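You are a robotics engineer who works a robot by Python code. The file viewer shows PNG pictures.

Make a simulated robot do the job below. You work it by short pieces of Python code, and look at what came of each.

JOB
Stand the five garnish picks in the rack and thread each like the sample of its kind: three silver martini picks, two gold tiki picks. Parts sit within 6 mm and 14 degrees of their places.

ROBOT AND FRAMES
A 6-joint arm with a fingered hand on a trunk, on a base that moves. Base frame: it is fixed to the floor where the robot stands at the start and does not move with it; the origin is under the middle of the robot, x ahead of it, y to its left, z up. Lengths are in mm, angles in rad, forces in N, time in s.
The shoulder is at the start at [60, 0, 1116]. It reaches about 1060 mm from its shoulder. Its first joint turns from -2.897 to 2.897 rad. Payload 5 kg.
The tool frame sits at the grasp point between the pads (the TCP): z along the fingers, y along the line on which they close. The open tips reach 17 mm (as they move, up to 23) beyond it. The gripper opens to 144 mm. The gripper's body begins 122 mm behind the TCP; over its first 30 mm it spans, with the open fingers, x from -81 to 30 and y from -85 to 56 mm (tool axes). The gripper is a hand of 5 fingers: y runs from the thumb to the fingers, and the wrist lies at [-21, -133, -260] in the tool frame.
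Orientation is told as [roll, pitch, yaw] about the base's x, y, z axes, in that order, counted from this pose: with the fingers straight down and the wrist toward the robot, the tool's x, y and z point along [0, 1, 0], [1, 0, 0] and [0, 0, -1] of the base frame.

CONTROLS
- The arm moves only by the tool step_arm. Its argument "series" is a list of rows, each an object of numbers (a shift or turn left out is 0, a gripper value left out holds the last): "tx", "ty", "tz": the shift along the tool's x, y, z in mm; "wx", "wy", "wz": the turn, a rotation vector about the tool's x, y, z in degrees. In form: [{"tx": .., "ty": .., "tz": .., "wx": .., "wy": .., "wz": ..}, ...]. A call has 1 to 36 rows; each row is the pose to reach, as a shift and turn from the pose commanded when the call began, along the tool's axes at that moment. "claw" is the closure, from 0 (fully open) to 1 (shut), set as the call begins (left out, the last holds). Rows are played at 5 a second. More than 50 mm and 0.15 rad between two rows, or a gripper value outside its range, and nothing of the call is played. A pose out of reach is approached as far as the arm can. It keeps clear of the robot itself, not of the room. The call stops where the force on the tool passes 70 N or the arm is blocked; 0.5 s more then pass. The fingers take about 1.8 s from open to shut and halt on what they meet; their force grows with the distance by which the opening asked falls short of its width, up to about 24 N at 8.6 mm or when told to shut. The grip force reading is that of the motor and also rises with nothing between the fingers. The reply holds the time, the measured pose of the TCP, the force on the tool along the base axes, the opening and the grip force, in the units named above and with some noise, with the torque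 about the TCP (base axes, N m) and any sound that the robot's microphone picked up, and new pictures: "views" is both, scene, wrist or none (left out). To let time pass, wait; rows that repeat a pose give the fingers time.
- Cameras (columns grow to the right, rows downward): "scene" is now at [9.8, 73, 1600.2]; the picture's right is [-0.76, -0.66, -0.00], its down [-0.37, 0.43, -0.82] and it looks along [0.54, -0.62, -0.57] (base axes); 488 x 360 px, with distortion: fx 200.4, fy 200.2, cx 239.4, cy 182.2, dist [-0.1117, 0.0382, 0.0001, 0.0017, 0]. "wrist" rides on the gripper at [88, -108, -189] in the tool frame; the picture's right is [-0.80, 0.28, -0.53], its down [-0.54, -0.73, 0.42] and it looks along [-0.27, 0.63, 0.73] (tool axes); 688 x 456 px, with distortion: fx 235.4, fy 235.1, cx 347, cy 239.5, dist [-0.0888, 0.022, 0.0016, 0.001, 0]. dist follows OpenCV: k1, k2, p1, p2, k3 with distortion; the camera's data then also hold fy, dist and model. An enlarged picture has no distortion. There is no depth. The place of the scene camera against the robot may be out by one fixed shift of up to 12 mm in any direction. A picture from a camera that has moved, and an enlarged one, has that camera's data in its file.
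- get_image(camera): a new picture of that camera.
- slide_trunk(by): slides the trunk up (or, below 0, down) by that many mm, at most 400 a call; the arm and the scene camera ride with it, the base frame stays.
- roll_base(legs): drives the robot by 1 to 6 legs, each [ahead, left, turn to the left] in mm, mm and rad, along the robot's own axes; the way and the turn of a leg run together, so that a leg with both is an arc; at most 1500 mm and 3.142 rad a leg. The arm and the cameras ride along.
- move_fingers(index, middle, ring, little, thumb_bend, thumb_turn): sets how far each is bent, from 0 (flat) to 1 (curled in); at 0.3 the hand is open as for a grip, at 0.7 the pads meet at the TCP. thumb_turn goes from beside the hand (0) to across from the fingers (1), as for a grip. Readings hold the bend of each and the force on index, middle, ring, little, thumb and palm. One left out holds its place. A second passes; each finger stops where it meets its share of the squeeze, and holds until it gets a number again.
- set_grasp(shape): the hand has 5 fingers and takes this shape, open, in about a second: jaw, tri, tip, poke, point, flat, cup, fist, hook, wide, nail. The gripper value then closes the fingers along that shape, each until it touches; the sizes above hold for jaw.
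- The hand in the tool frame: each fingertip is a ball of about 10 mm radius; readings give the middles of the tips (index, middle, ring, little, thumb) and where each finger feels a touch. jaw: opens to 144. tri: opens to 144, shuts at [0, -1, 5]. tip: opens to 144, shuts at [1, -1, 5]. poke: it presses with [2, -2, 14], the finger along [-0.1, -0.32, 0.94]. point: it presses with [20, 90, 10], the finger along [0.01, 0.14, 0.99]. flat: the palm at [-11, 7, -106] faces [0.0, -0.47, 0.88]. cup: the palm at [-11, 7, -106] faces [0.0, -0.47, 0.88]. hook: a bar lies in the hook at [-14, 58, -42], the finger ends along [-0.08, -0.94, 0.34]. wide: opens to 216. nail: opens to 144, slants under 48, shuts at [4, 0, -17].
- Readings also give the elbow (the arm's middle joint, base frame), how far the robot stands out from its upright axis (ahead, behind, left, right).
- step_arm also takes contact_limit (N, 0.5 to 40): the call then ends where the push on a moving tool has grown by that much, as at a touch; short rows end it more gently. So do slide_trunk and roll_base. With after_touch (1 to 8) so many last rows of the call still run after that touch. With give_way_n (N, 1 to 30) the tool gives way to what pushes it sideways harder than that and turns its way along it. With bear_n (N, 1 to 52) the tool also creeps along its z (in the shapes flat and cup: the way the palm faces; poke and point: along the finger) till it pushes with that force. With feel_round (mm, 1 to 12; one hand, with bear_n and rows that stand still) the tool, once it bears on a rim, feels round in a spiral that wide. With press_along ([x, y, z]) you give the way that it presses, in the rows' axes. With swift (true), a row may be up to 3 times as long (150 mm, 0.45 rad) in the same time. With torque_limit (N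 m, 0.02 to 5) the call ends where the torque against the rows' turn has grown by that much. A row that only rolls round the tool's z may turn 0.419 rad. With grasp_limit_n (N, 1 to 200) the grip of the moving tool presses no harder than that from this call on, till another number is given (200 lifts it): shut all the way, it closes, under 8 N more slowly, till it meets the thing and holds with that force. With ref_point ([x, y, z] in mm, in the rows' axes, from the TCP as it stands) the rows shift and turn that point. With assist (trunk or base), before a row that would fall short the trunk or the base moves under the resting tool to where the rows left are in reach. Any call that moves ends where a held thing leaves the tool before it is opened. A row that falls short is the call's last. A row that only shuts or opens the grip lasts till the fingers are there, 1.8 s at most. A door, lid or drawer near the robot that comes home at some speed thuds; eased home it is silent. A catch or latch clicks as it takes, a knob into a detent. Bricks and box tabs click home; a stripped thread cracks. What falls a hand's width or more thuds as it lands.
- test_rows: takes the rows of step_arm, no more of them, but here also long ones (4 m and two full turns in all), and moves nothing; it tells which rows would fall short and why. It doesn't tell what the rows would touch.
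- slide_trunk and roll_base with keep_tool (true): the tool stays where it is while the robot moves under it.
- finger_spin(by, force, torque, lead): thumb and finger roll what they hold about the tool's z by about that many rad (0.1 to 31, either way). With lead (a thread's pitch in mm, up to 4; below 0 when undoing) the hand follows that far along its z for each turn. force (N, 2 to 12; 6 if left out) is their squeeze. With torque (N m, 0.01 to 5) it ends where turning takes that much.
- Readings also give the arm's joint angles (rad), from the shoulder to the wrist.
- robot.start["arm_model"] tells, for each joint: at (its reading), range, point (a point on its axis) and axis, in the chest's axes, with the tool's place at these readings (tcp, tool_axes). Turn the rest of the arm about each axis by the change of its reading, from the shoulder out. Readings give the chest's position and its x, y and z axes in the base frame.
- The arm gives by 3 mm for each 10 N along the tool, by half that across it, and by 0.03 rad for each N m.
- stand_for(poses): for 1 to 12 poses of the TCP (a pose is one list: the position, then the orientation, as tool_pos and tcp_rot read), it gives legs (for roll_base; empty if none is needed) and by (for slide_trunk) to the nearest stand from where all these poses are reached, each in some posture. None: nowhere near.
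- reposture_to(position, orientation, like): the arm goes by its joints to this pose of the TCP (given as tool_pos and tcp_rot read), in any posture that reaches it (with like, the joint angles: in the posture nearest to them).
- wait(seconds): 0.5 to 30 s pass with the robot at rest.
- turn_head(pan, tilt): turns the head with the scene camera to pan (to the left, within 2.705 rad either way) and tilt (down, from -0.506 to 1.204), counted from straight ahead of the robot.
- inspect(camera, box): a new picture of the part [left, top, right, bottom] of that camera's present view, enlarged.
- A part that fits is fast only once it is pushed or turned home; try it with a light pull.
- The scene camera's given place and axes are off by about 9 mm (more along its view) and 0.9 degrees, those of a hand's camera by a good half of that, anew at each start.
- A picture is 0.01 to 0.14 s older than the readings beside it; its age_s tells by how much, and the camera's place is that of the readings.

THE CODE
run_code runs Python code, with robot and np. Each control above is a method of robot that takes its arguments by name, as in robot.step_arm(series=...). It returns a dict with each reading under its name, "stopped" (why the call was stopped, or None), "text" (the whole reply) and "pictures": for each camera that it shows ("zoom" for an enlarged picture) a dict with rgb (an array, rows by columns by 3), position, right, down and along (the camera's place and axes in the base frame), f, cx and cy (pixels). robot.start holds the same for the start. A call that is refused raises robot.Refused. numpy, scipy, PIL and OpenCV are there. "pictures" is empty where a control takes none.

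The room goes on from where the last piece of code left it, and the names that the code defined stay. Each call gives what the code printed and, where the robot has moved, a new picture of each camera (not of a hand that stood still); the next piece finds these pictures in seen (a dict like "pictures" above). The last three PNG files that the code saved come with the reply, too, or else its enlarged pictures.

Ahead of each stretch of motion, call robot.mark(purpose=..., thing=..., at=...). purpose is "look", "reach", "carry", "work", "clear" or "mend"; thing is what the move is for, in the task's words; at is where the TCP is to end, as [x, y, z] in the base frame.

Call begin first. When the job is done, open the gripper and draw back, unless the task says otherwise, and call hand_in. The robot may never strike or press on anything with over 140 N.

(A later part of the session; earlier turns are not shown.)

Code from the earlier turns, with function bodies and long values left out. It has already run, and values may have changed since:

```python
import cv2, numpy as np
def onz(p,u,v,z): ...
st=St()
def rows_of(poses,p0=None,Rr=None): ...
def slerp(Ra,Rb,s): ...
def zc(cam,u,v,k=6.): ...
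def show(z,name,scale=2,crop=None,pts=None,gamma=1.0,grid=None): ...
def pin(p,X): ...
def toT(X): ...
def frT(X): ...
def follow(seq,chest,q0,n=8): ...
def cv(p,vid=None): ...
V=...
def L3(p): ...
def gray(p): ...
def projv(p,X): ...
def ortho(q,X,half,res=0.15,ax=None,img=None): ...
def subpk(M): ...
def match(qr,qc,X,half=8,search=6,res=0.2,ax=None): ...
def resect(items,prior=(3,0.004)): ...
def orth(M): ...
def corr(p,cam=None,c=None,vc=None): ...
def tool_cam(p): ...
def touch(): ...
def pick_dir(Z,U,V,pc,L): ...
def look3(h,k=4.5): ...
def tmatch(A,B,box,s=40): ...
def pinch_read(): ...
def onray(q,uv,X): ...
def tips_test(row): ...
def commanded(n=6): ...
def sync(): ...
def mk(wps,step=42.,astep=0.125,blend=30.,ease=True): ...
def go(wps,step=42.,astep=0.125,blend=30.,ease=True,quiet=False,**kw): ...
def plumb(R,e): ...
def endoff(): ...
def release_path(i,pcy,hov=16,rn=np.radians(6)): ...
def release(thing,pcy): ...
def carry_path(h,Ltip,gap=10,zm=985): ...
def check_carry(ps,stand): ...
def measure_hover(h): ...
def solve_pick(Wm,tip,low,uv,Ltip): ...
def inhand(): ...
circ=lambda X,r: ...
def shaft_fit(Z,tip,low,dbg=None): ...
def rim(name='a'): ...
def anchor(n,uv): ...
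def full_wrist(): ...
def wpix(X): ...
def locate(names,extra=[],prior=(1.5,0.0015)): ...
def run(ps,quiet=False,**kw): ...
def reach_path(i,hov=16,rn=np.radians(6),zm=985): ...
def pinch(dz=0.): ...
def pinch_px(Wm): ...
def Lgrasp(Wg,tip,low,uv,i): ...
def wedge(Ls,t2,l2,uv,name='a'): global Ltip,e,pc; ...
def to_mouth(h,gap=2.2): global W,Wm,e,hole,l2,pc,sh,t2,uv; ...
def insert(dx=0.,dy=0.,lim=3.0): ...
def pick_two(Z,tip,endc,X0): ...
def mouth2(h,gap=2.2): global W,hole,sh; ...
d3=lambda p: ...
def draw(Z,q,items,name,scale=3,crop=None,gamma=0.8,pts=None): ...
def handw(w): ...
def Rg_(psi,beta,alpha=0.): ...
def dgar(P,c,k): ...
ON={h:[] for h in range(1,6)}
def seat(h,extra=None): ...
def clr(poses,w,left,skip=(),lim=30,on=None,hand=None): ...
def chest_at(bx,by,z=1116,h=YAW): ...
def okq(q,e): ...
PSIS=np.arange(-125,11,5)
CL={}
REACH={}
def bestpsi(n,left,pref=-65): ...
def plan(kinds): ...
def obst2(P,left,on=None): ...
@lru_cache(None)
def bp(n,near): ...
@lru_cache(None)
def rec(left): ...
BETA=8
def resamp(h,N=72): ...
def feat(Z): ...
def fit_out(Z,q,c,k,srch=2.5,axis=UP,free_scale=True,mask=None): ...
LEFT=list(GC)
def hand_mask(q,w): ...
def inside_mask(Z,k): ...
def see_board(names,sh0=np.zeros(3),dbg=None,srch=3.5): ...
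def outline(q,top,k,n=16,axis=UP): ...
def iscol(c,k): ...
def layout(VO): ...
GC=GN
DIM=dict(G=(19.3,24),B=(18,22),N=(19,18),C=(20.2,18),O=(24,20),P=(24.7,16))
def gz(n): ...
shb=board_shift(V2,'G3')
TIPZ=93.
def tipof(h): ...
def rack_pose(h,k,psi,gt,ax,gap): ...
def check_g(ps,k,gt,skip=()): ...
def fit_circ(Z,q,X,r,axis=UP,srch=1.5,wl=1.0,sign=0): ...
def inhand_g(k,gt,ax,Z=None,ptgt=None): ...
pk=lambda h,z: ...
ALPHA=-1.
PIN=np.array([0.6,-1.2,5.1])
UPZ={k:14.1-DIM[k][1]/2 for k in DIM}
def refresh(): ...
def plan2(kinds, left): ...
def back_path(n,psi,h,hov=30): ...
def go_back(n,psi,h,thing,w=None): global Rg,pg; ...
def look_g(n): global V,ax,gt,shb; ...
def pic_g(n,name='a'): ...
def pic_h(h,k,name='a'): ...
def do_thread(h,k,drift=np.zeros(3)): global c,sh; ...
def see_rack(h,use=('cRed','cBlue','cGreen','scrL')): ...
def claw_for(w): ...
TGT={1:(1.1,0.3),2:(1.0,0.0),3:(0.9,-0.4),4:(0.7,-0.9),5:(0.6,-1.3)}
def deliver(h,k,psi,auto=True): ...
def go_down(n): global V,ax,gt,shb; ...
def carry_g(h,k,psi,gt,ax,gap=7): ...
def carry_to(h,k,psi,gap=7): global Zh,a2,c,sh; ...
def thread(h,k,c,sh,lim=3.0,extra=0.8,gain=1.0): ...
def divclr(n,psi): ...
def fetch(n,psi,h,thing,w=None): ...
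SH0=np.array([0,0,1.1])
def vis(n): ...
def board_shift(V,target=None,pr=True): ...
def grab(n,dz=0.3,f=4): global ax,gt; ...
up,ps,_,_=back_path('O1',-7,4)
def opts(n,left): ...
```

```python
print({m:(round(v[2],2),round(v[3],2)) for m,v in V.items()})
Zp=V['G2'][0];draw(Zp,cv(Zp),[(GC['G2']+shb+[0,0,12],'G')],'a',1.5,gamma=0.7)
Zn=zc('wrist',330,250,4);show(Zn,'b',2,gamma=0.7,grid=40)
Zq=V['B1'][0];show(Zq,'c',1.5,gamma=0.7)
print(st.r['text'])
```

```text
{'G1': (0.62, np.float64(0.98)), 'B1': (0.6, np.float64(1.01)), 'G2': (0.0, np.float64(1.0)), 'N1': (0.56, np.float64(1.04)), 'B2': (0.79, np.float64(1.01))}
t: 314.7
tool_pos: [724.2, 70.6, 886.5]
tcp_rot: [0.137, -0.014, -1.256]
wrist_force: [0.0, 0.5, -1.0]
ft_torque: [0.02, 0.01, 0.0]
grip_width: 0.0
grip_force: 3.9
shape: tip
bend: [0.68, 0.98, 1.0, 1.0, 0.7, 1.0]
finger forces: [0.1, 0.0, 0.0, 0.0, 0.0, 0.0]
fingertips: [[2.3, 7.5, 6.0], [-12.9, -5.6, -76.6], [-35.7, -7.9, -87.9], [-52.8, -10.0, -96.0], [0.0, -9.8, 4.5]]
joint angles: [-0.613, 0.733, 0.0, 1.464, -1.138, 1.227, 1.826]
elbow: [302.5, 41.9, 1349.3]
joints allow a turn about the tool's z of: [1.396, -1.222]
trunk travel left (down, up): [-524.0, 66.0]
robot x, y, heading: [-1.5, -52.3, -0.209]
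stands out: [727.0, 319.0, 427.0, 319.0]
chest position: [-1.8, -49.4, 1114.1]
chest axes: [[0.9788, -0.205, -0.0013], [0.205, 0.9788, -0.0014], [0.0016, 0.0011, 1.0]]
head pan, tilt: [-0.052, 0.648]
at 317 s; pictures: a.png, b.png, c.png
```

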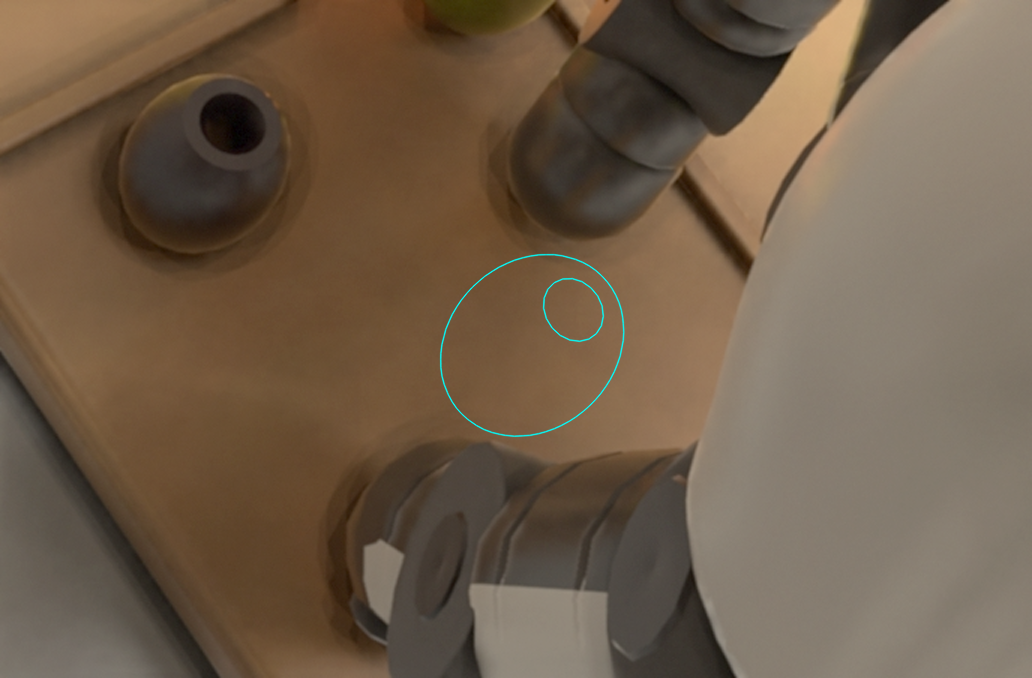

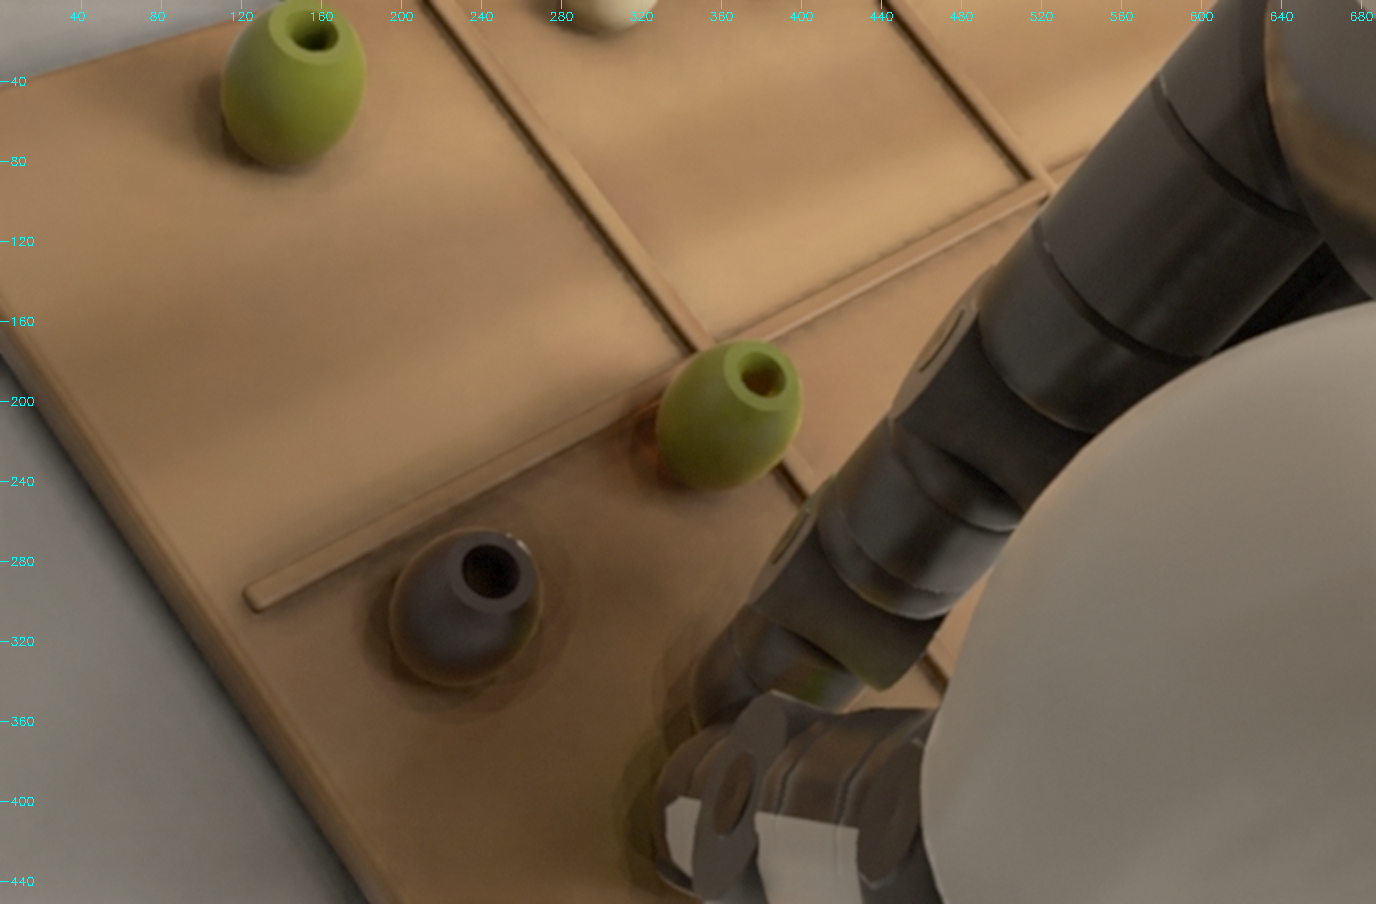

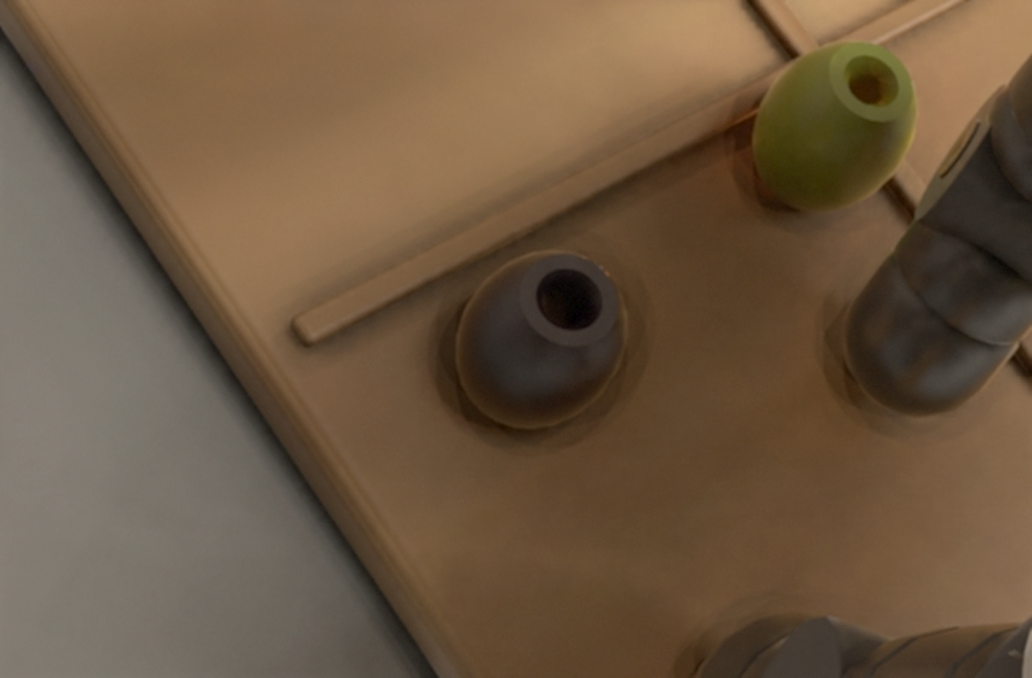

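```python
LEFT.append('G2');G2old=GC['G2'].copy()
V=see_board(['G1','B1','N1','B2'],sh0=shb,srch=2.5);shb=board_shift(V,'B1')
X=onz(cv(Zn),364,207,GC['G2'][2]+shb[2])
for i in range(3):
    Z=zc('wrist',335,244,6);q=cv(Z);uv,s,inl=fit_out(Z,q,X,'G',2.5,mask=inside_mask(Z,'G'));X=onz(q,*uv,X[2]);uv2,s2,inl2=fit_circ(Z,q,X+[0,0,12],3.7)
    print(toT(X-shb),s,inl,toT(onz(q,*uv2,X[2]+12)-X),s2,inl2)
print('orange was',toT(GC['O1']))
draw(Z,q,[(X+[0,0,12],'G')],'a',2,gamma=0.7)
S4=zc('scene',370,245,4);show(S4,'b',3,gamma=0.8)
S5=zc('scene',200,220,5);show(S5,'c',2,gamma=0.8)
```

```text
shift [-2.8   0.42  0.71] n 4 {'G1': 0.6, 'B1': 0.6, 'N1': 1.2, 'B2': 0.2}
[739.97 187.47 879.72] 0.9865101602813734 0.5277777777777778 [ 0.07 -0.1  12.  ] 0.9538296298397161 1.0
[740.01 187.31 879.72] 0.9771303693257881 0.5277777777777778 [ 0.04  0.1  12.  ] 0.9596012627794276 0.9833333333333333
[739.94 187.58 879.72] 0.9903598902932227 0.5138888888888888 [ 0.09 -0.19 12.  ] 0.9536076052880177 0.9833333333333333
orange was [738.89 190.92 878.19]
at 323 s; pictures: a.png, b.png, c.png
```

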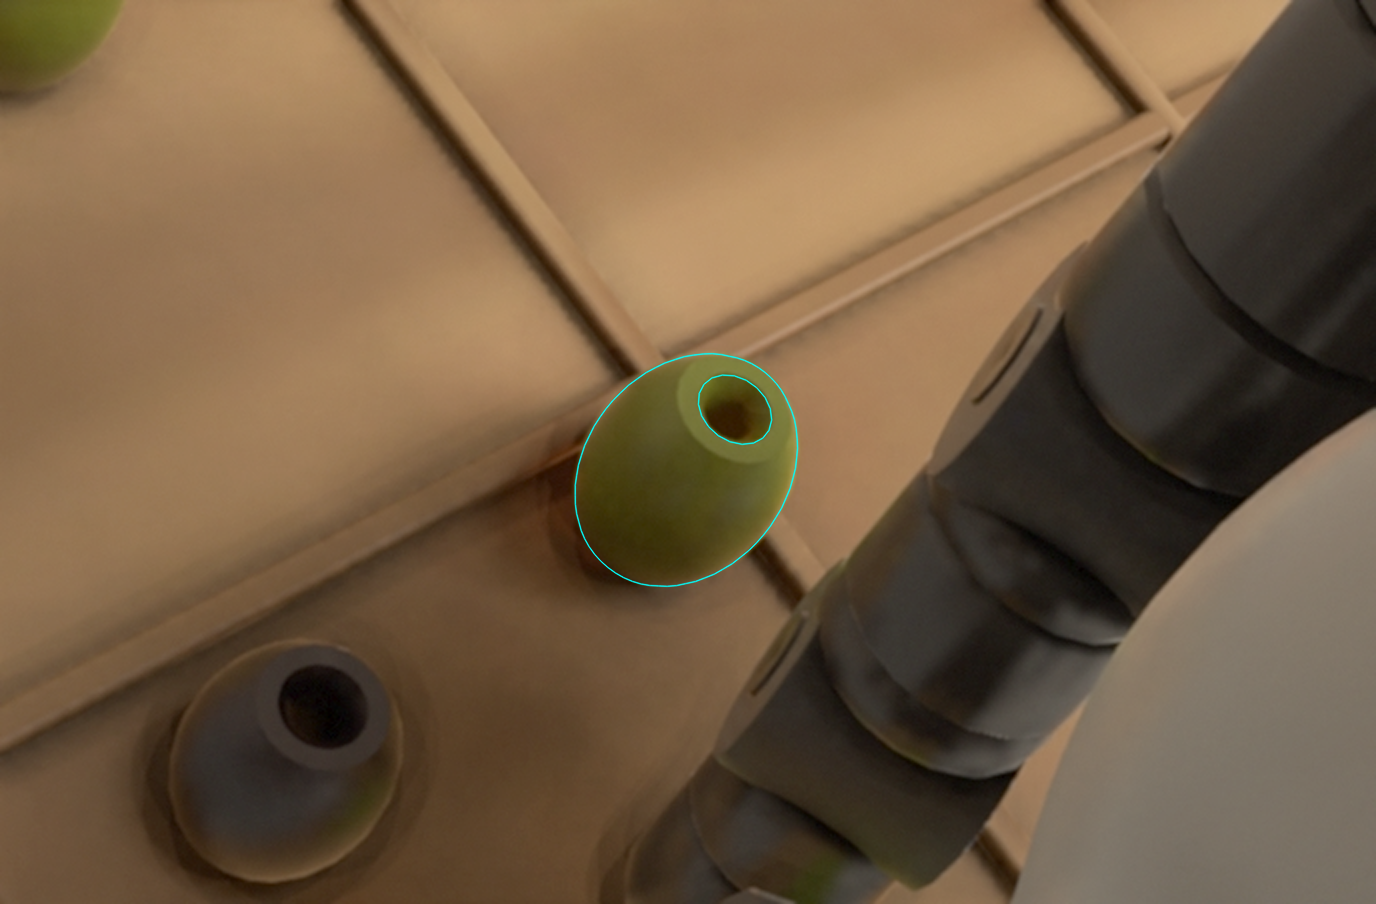

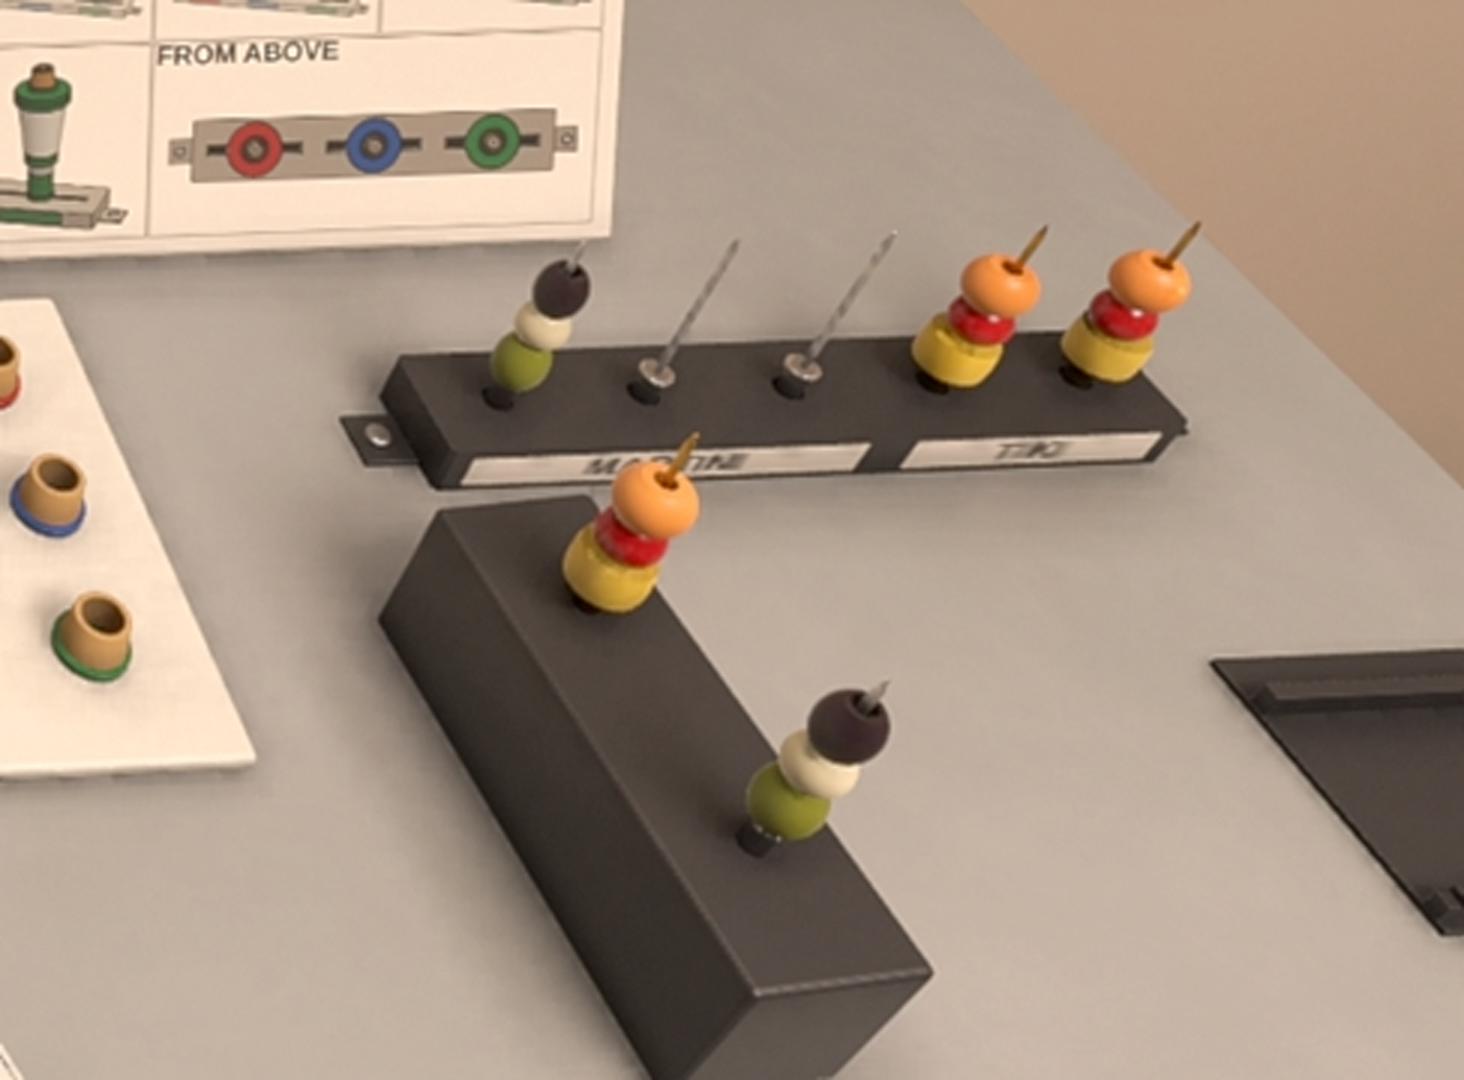

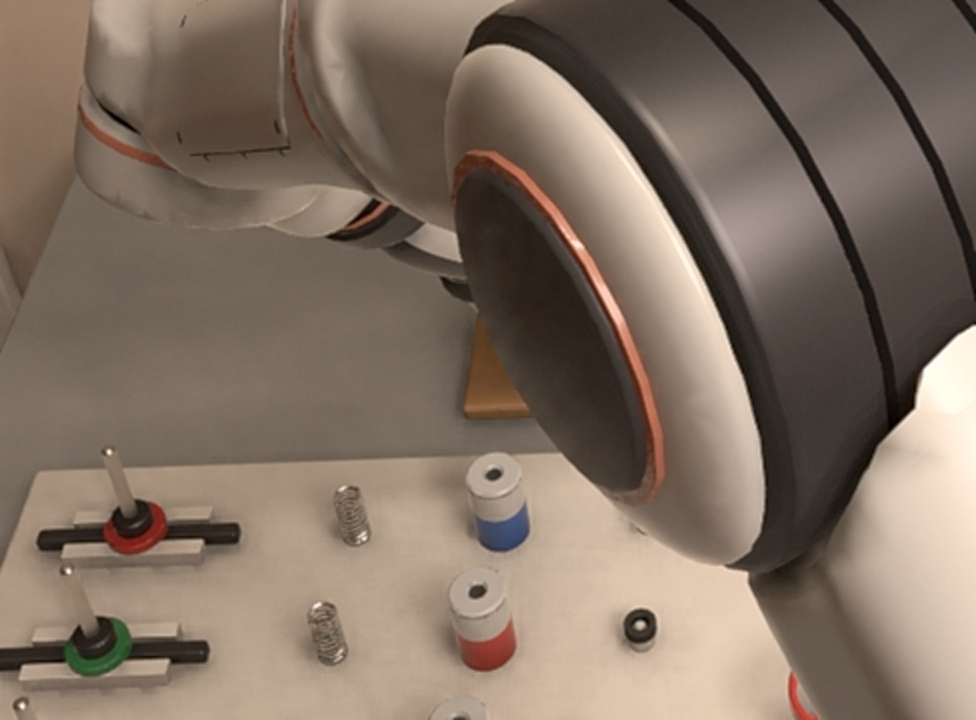

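```python
GC['G2']=frT([740.0,187.5,879.7]);UPN={'G2':2.6}
def gz(n): return GC[n]+[0,0,UPZ[n[0]]+UPN.get(n,0)]
Rg=Rg_(-54,BETA,ALPHA);pg=gz('G2')+SH0-Rg@PIN
ps=[(st.pc+[0,0,8],st.Rc),(st.pc+[0,0,24],st.Rc),(st.pc*0.8+pg*0.2+[0,0,35],slerp(st.Rc,Rg,0.3)),(st.pc*0.35+pg*0.65+[0,0,36],slerp(st.Rc,Rg,0.7)),(pg+[0,0,32],Rg),(pg+[0,0,30],Rg)]
print(clr(ps,30,LEFT),clr([(pg,Rg)],30,[m for m in LEFT if m!='G2']))
robot.mark(purpose='mend',thing='green olive',at=L3(pg))
r=run(ps,claw=claw_for(28))
V=see_board(vis('G2'),sh0=SH0,srch=3.5);print({m:(round(v[2],2),float(round(v[3],2))) for m,v in V.items()});shb=board_shift(V,'G2');pic_g('G2')
```

```text
{'B1': (29, 'thumb'), 'G2': (13, 'index'), 'glass': (16, 'curl')} {'B1': (15, 'thumb')}
t 324.7 pos [761.2, 30.9, 920.1] rot [0.138, -0.019, -1.156] F [-0.5, -0.5, -0.2] w 29.5 gf 0.2 ff [0.0, 0.0, 0.1, 0.0, 0.0, 0.0] stopped None
   err [-0.62 -0.62 -0.39] [-0.13  0.05 -0.35] None
{'G1': (0.65, 0.99), 'B1': (0.64, 1.0), 'N1': (0.64, 1.05), 'B2': (0.68, 1.03), 'G2': (0.24, 1.02)}
   shift [-1.9   0.51  1.02] n 4 {'G1': 0.5, 'B1': 0.2, 'N1': 0.8, 'B2': 0.1}
at 325 s; pictures: scene, wrist, a.png
```

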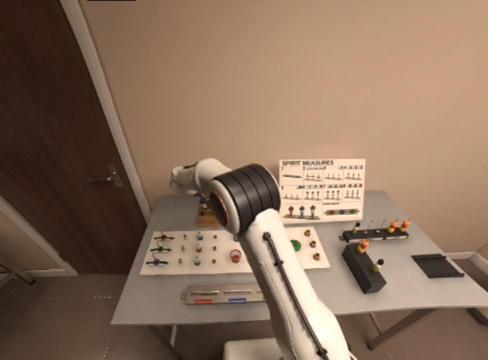

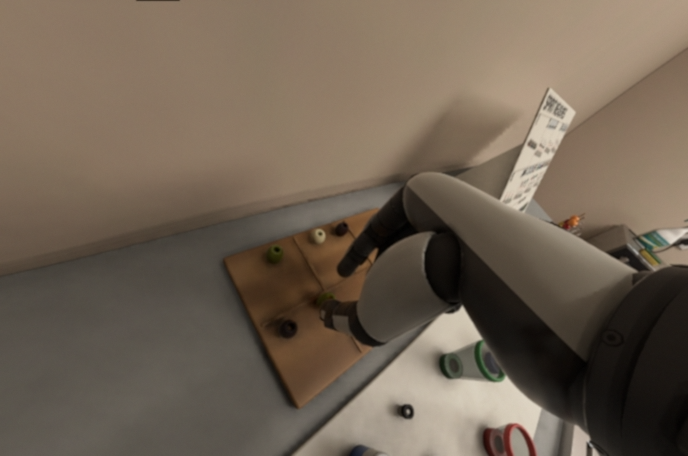

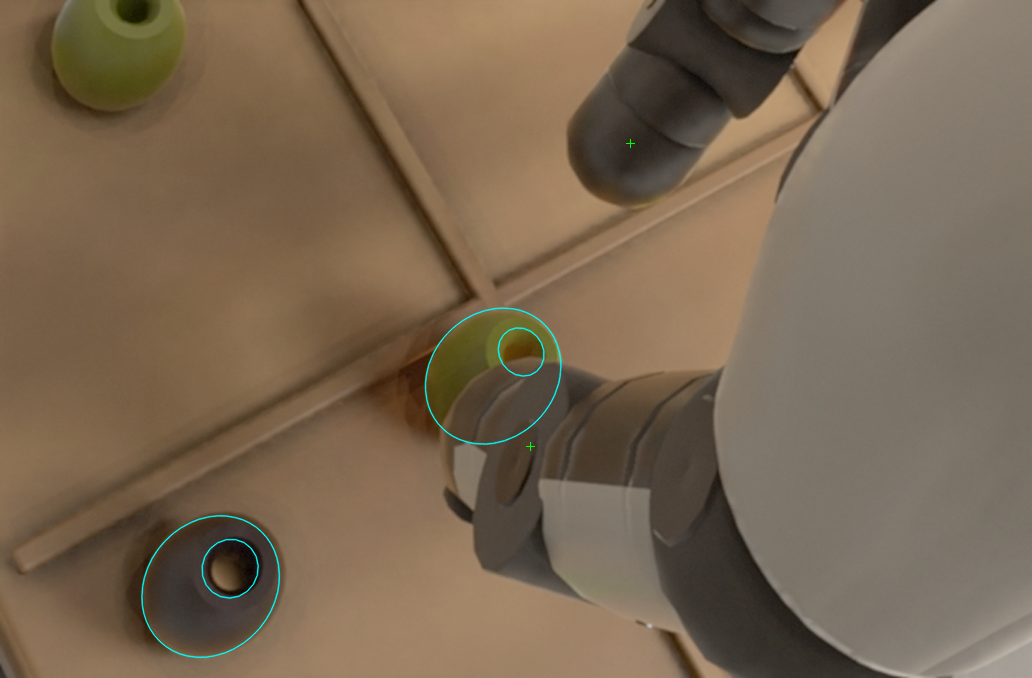

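```python
def take(n):
    o,hh=go_down(n);o=o+np.array([0,0.5,0]);print('   seen',round(V[n][2],2),round(V[n][3],2))
    if V[n][2]>0.35 and abs(V[n][3]-1)<0.08 and abs(o[0])<2.6 and abs(o[1])<2.6 and hh<UPZ[n[0]]+UPN.get(n,0)+1.3:
        dxy=[0.7*x if abs(x)>1.7 else 0 for x in o[:2]]
        if any(dxy):
            run([(st.pc+st.Rc@[dxy[0],dxy[1],0]+[0,0,0.2],st.Rc)]);o,hh=look_g(n)
        grab(n);return True
    pic_g(n);print('NOT GRABBED');return False
def fetch(n,psi,h,thing,w=None):
    global V,shb
    r=go_back(n,psi,h,thing,w)
    V=see_board(vis(n),sh0=SH0,srch=3.5);shb=board_shift(V,n,pr=False);V=see_board(vis(n),sh0=shb,srch=1.5);print('   hover',{m:(round(v[2],2),float(round(v[3],2))) for m,v in V.items()})
    if V[n][2]<0.2 or abs(V[n][3]-1)>0.08: pic_g(n);print('NOT SEEN AT HOVER');return False
    return take(n)
robot.mark(purpose='reach',thing='green olive',at=L3(pg))
take('G2')
```

```text
shift [-1.92  0.57  0.98] n 5 {'G1': 0.6, 'B1': 0.0, 'N1': 0.7, 'B2': 0.2, 'G2': 0.8}
   move [ -1.3   0.1 -30.1] {'B1': (16, 'thumb')}
t 326.4 pos [759.9, 32.7, 890.4] rot [0.138, -0.019, -1.156] F [-0.7, -0.4, 0.1] w 29.5 gf 0.1 ff [0.1, 0.0, 0.1, 0.0, 0.1, 0.0] stopped None
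   err [-0.93  0.81  0.04] [-0.13  0.05 -0.35] None
   shift [-1.97  0.56  1.17] n 5 {'G1': 0.5, 'B1': 0.0, 'N1': 0.9, 'B2': 0.3, 'G2': 0.9}
   garnish [ 0.04 -0.88  9.61] off pinch [-0.13 -0.14 -0.02] above 5.0 gap 29.5
   seen 0.33 1.02
NOT GRABBED
at 326 s; pictures: scene, wrist, a.png
```

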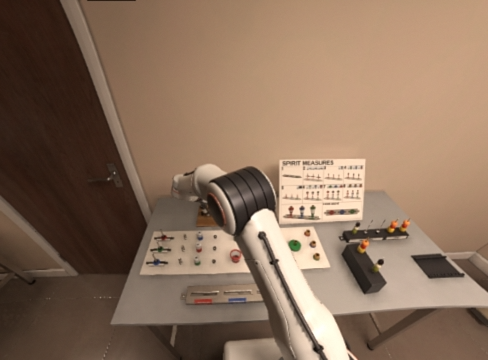

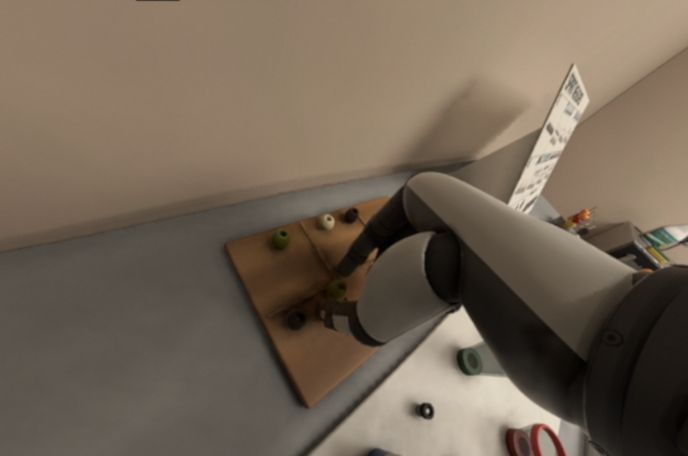

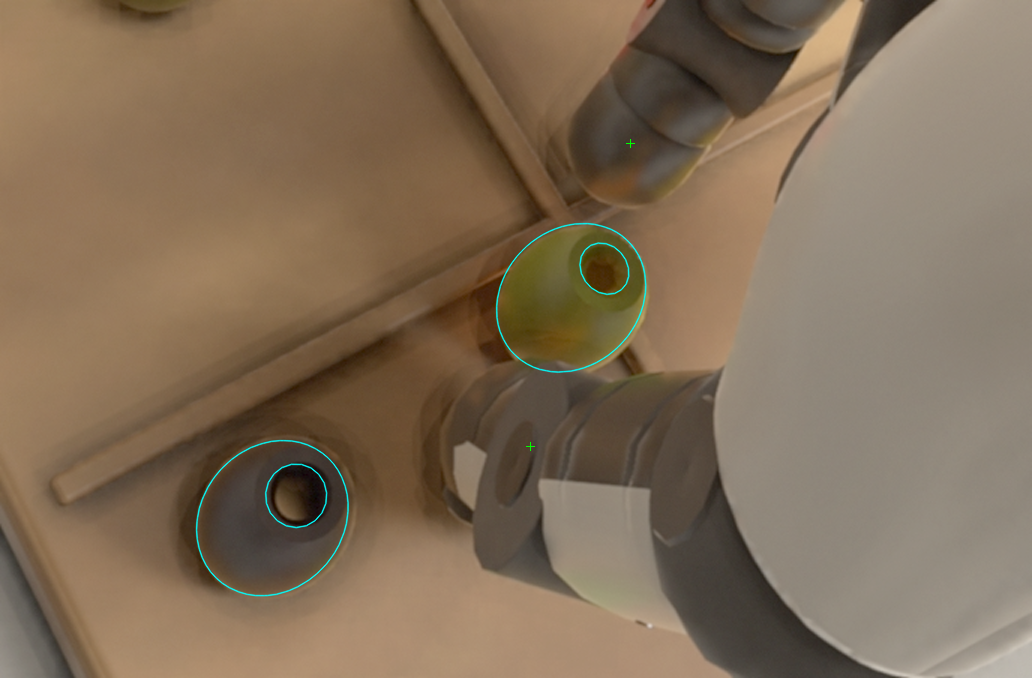

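```python
r=grab('G2',dz=0.0)
```

```text
t 327.9 pos [759.8, 32.7, 890.7] rot [0.138, -0.019, -1.156] F [-0.1, -0.6, -0.8] w 14.9 gf 4.2 ff [3.4, 0.1, 0.1, 0.0, 3.5, 0.0] stopped None
   err [-1.02  0.79  0.34] [-0.13  0.05 -0.35] touch: [[-0.1, 11.0, 6.4], -, -, -, [2.2, -8.4, 5.7]]
   [1.3, 18.1, 5.9] [-0.7, -17.0, 4.1]
   in hand [0.62 2.76 9.76] inl 0.36 hole 0.89 0.7 tilt(tool) [1.1 1. ] tips mid [0.3 0.6 5. ]
at 328 s; pictures: scene, wrist, a.png
```

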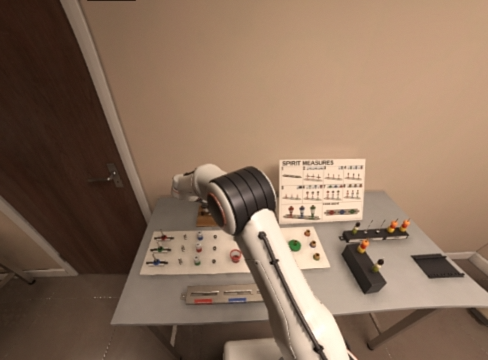

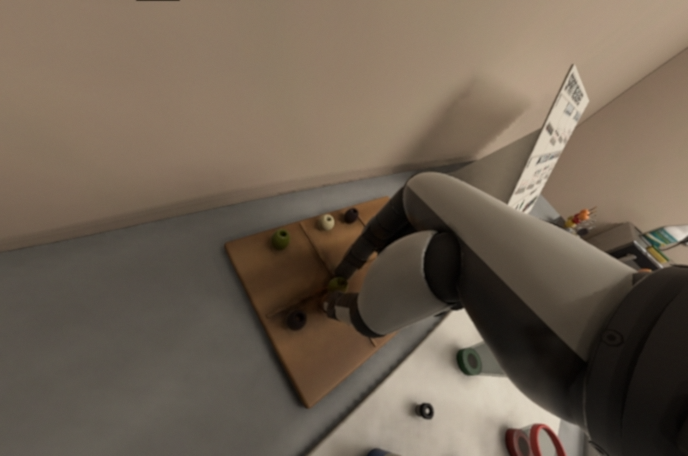

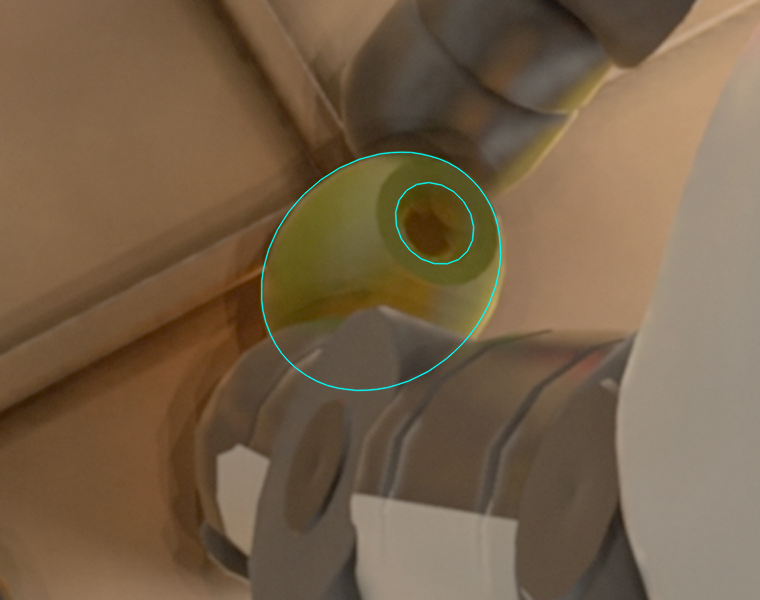

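```python
SLOW=True;gt=np.array([0.6,1.6,9.7])
o=deliver(3,'G',-141,auto=False);SLOW=False
```

```text
23 {'pick3': (13, 'gar'), 'pick1': (28, 'gar'), 'pick2': (21, 'gar')} {'pick2': (17, 'thumb'), 'pick4': (23, 'index')}
t 333.0 pos [426.9, -653.2, 1004.4] rot [0.136, -0.017, -2.674] F [-0.8, -0.1, -0.5] w 14.1 gf 4.3 ff [3.2, 0.0, 0.1, 0.1, 3.1, 0.0] stopped None
   err [-2.09 -2.22 -1.49] [ 0.15 -0.05 -0.33] touch: [[-1.2, 10.5, 5.8], -, -, -, [3.2, -7.5, 6.6]]
   [1.3, 18.1, 5.9] [0.8, -17.4, 4.3]
   in hand [0.9  2.93 9.77] inl 0.39 hole 0.95 0.67 tilt(tool) [-0.3  3. ] tips mid [1.  0.4 5.1]
   in hand [0.91 2.86 9.77] inl 0.4 hole 0.95 0.7 tilt(tool) [-0.7  3.2] tips mid [1.  0.4 5.1]
   [(2, 0.99, 0.97, [-1.5, -9.5]), (3, 0.99, 0.97, [-0.8, -10.2]), ('scrR', 0.96, 0.7, [-0.2, -8.0])]
   cGreen 0.9 [  1.11 -14.47]   scrL 0.82 [-3.52 -6.67]
   shift at tcp [ 0.74  1.93 -0.32] rot [0.08 0.01 0.08] res [-0.07 -0.18 -0.05  0.12  0.17  0.07 -0.4   0.42  0.3  -0.67]
   centre-tip [-2.83 -2.07 17.17] true-cmd [-1.3 -0.3 -1.8]
NOT THREADED
at 333 s; pictures: scene, wrist, a.png
```

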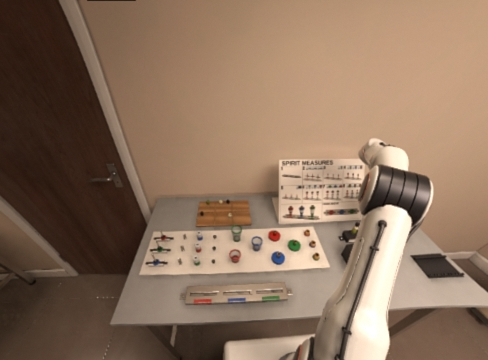

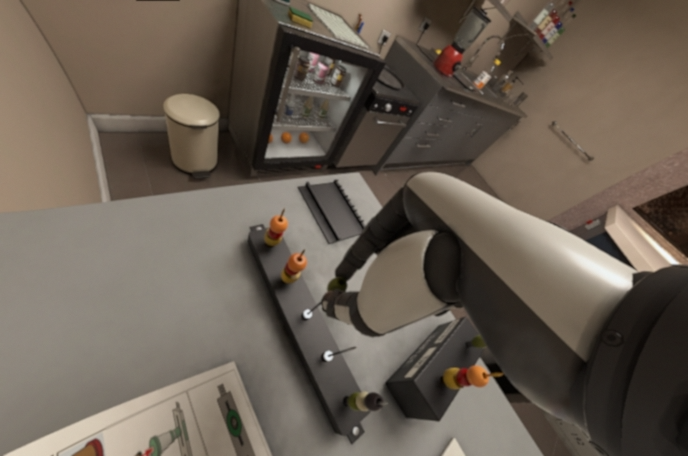

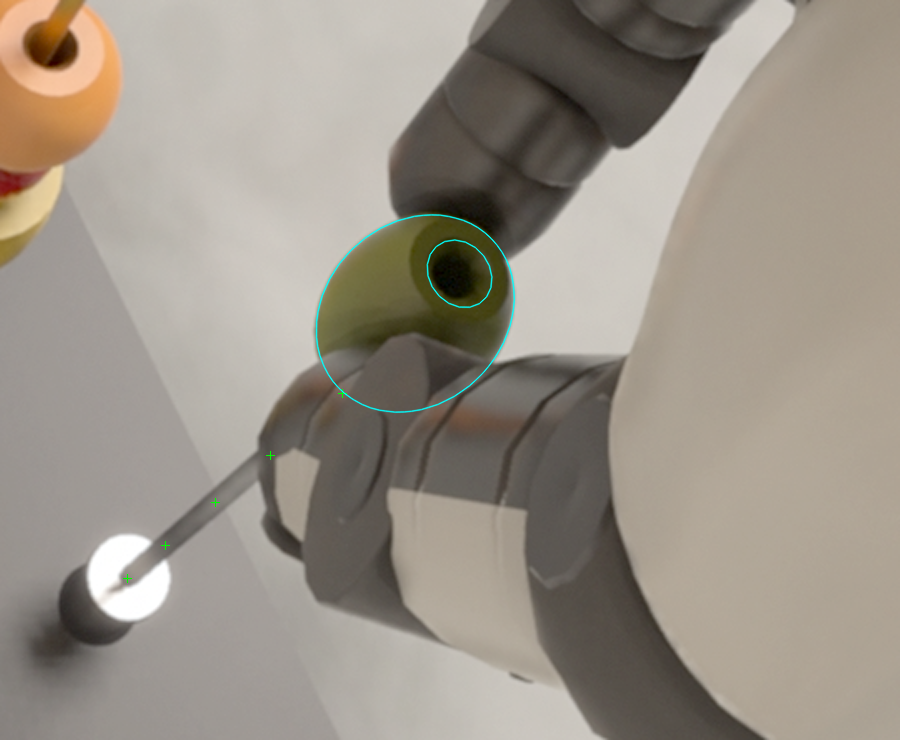

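```python
c=np.array([1.3,2.0,9.0]);print(toT(st.p+st.R@c-pk(3,TIPZ)))
o=do_thread(3,'G',frT([1.0,0.3,0]));pic_h(3,'G','b')
```

```text
[-1.97 -1.75 17.97]
   off [-0.97 -1.45 17.97] depth 85.6 {'pick2': (17, 'curl'), 'pick3': (3, 'index')}
t 337.9 pos [429.8, -649.9, 919.3] rot [0.141, -0.018, -2.673] F [0.3, 0.4, 0.9] w 13.4 gf 4.3 ff [3.7, 0.0, 0.1, 0.0, 3.2, 0.0] stopped None
   err [-0.89  0.15 -0.22] [-0.13 -0.13 -0.27] touch: [[-0.7, 11.0, 5.8], -, -, -, [3.8, -8.1, 6.3]]
   went 86.4 of 85.6 [1.3, 18.1, 5.9] [0.8, -17.4, 4.3]
   [(2, 0.98, 0.93, [3.1, -4.5]), (3, 1.2, 0.37, [6.1, -3.2]), ('scrR', 1.25, 0.57, [1.8, 1.1])]
   cGreen 0.79 [ 5.81 -8.95]   scrL 0.77 [2.33 2.26]
   shift at tcp [ 1.12  0.19 -0.14] rot [-0.04  0.01  0.16] res [ 0.14  0.1  -0.09  0.16 -0.04 -1.18]
   in hand [1.13 1.66 8.97] inl 0.35 hole 0.99 0.75 tilt(tool) [-0.2  1.5] tips mid [1.  0.4 5.1]
   centre-seat [0.78 0.59 0.66] true-cmd [ 0.2  0.3 -0.4]
at 338 s; pictures: scene, wrist, b.png
```

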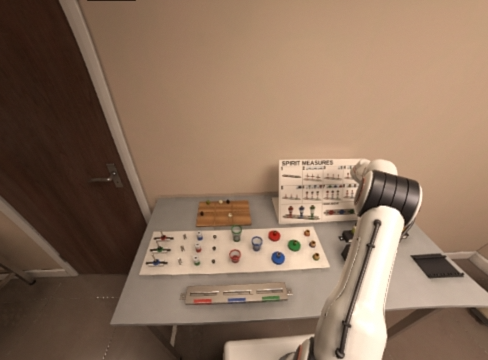

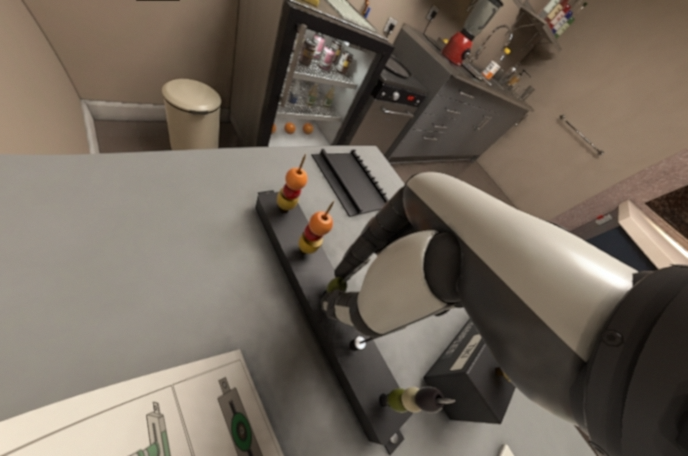

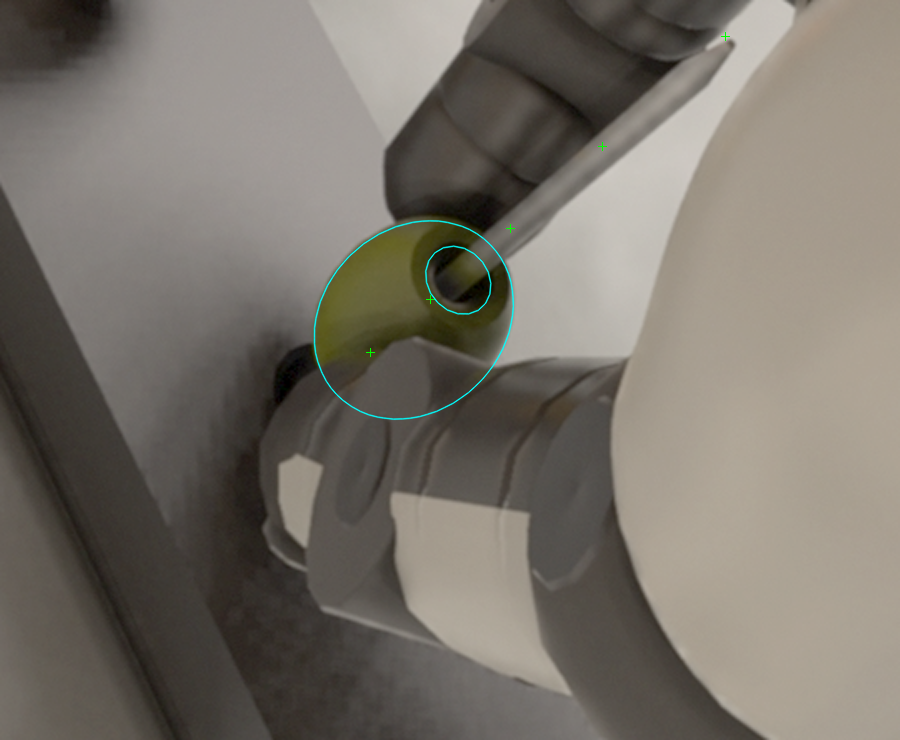

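```python
def board_check(name=None):
    S=zc('scene',224,212,6);q=cv(S);out={}
    for n in LEFT:
        uv,s,inl=fit_out(S,q,GC[n],n[0],3.0,free_scale=False);d=toT(onz(q,*uv,GC[n][2])-GC[n])[:2]
        u,v=pin(q,GC[n]);col=S['rgb'][int(v)-2:int(v)+5,int(u)-3:int(u)+4].reshape(-1,3).mean(0)
        ok=dict(G=col[1]>0.8*col[0] and col[2]<0.6*col[1],B=col[0]<85,N=col[2]>0.6*col[0] and col[0]>140)[n[0]]
        out[n]=(d.round(1).tolist(),round(inl,1),bool(ok))
    print('   board',out)
    if name: draw(S,q,[(GC[n]+[0,0,DIM[n[0]][1]/2],n[0]) for n in LEFT],name,2)
    return all(v[2] and np.hypot(*v[0])<3.5 for v in out.values())
def take(n):
    o,hh=go_down(n);o=o+np.array([0,0.5,0]);print('   seen',round(V[n][2],2),round(V[n][3],2))
    if V[n][2]>0.25 and abs(V[n][3]-1)<0.08 and abs(o[0])<2.6 and abs(o[1])<2.6 and hh<UPZ[n[0]]+UPN.get(n,0)+1.3:
        dxy=[0.7*x if abs(x)>1.7 else 0 for x in o[:2]]
        if any(dxy):
            run([(st.pc+st.Rc@[dxy[0],dxy[1],0]+[0,0,0.2],st.Rc)]);o,hh=look_g(n)
        grab(n);return True
    pic_g(n);print('NOT GRABBED');return False
DIM['N']=(18.8,18)
if board_check('b'):
    ON[3].append('G');fetch('N2',-85,3,'green olive',w=27)
```

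```text
board {'G1': ([-1.0, 1.3], 0.8, True), 'B1': ([-1.6, 1.4], 0.5, True), 'N1': ([-0.6, 0.9], 0.7, True), 'B2': ([0.8, 1.4], 0.4, True), 'N2': ([-0.7, 0.9], 0.8, True)}
   17 {'N2': (23, 'thumb')}
t 344.8 pos [722.5, -43.0, 918.5] rot [0.139, -0.019, -1.687] F [0.2, -1.6, 0.4] w 25.7 gf 0.1 ff [0.0, 0.1, 0.1, 0.1, 0.0, 0.0] stopped None
   err [ 0.33  3.51 -0.34] [-0.09  0.05  0.23] None
   hover {'G1': (0.86, 1.01), 'B1': (0.76, 1.05), 'N1': (0.82, 1.01), 'B2': (0.86, 1.03), 'N2': (0.42, 1.02)}
   shift [-1.23  1.64  1.45] n 5 {'G1': 0.2, 'B1': 0.4, 'N1': 0.1, 'B2': 0.2, 'N2': 0.5}
   move [ -1.   -1.1 -29.2] {}
t 346.4 pos [719.9, -48.1, 889.3] rot [0.139, -0.019, -1.689] F [0.3, 0.1, 0.1] w 25.7 gf 0.1 ff [0.0, 0.0, 0.0, 0.0, 0.0, 0.0] stopped None
   err [-0.17 -0.97 -0.31] [-0.09  0.05  0.11] None
   shift [-2.26 -0.73  1.39] n 4 {'G1': 1.1, 'N1': 0.1, 'B2': 0.5, 'N2': 0.5}
   garnish [-1.08 -2.68 10.15] off pinch [-0.55 -1.6  -0.11] above 4.5 gap 29.6
   seen 0.53 1.01
t 347.9 pos [720.0, -48.1, 889.7] rot [0.139, -0.019, -1.687] F [0.1, 0.0, 0.8] w 10.1 gf 3.9 ff [4.0, 0.1, 0.0, 0.0, 3.8, 0.1] stopped None
   err [-0.08 -0.95 -0.21] [-0.09  0.05  0.23] touch: [[1.3, 8.1, 6.5], -, -, -, [-0.8, -7.4, 6.5]]
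   [0.9, 16.2, 5.3] [0.8, -17.4, 3.6]
   in hand [-0.31 -0.6  10.6 ] inl 0.31 hole 1.07 0.63 tilt(tool) [-3.8  0.5] tips mid [ 0.8 -0.6  4.4]
at 348 s; pictures: scene, wrist, b.png, a.png
```

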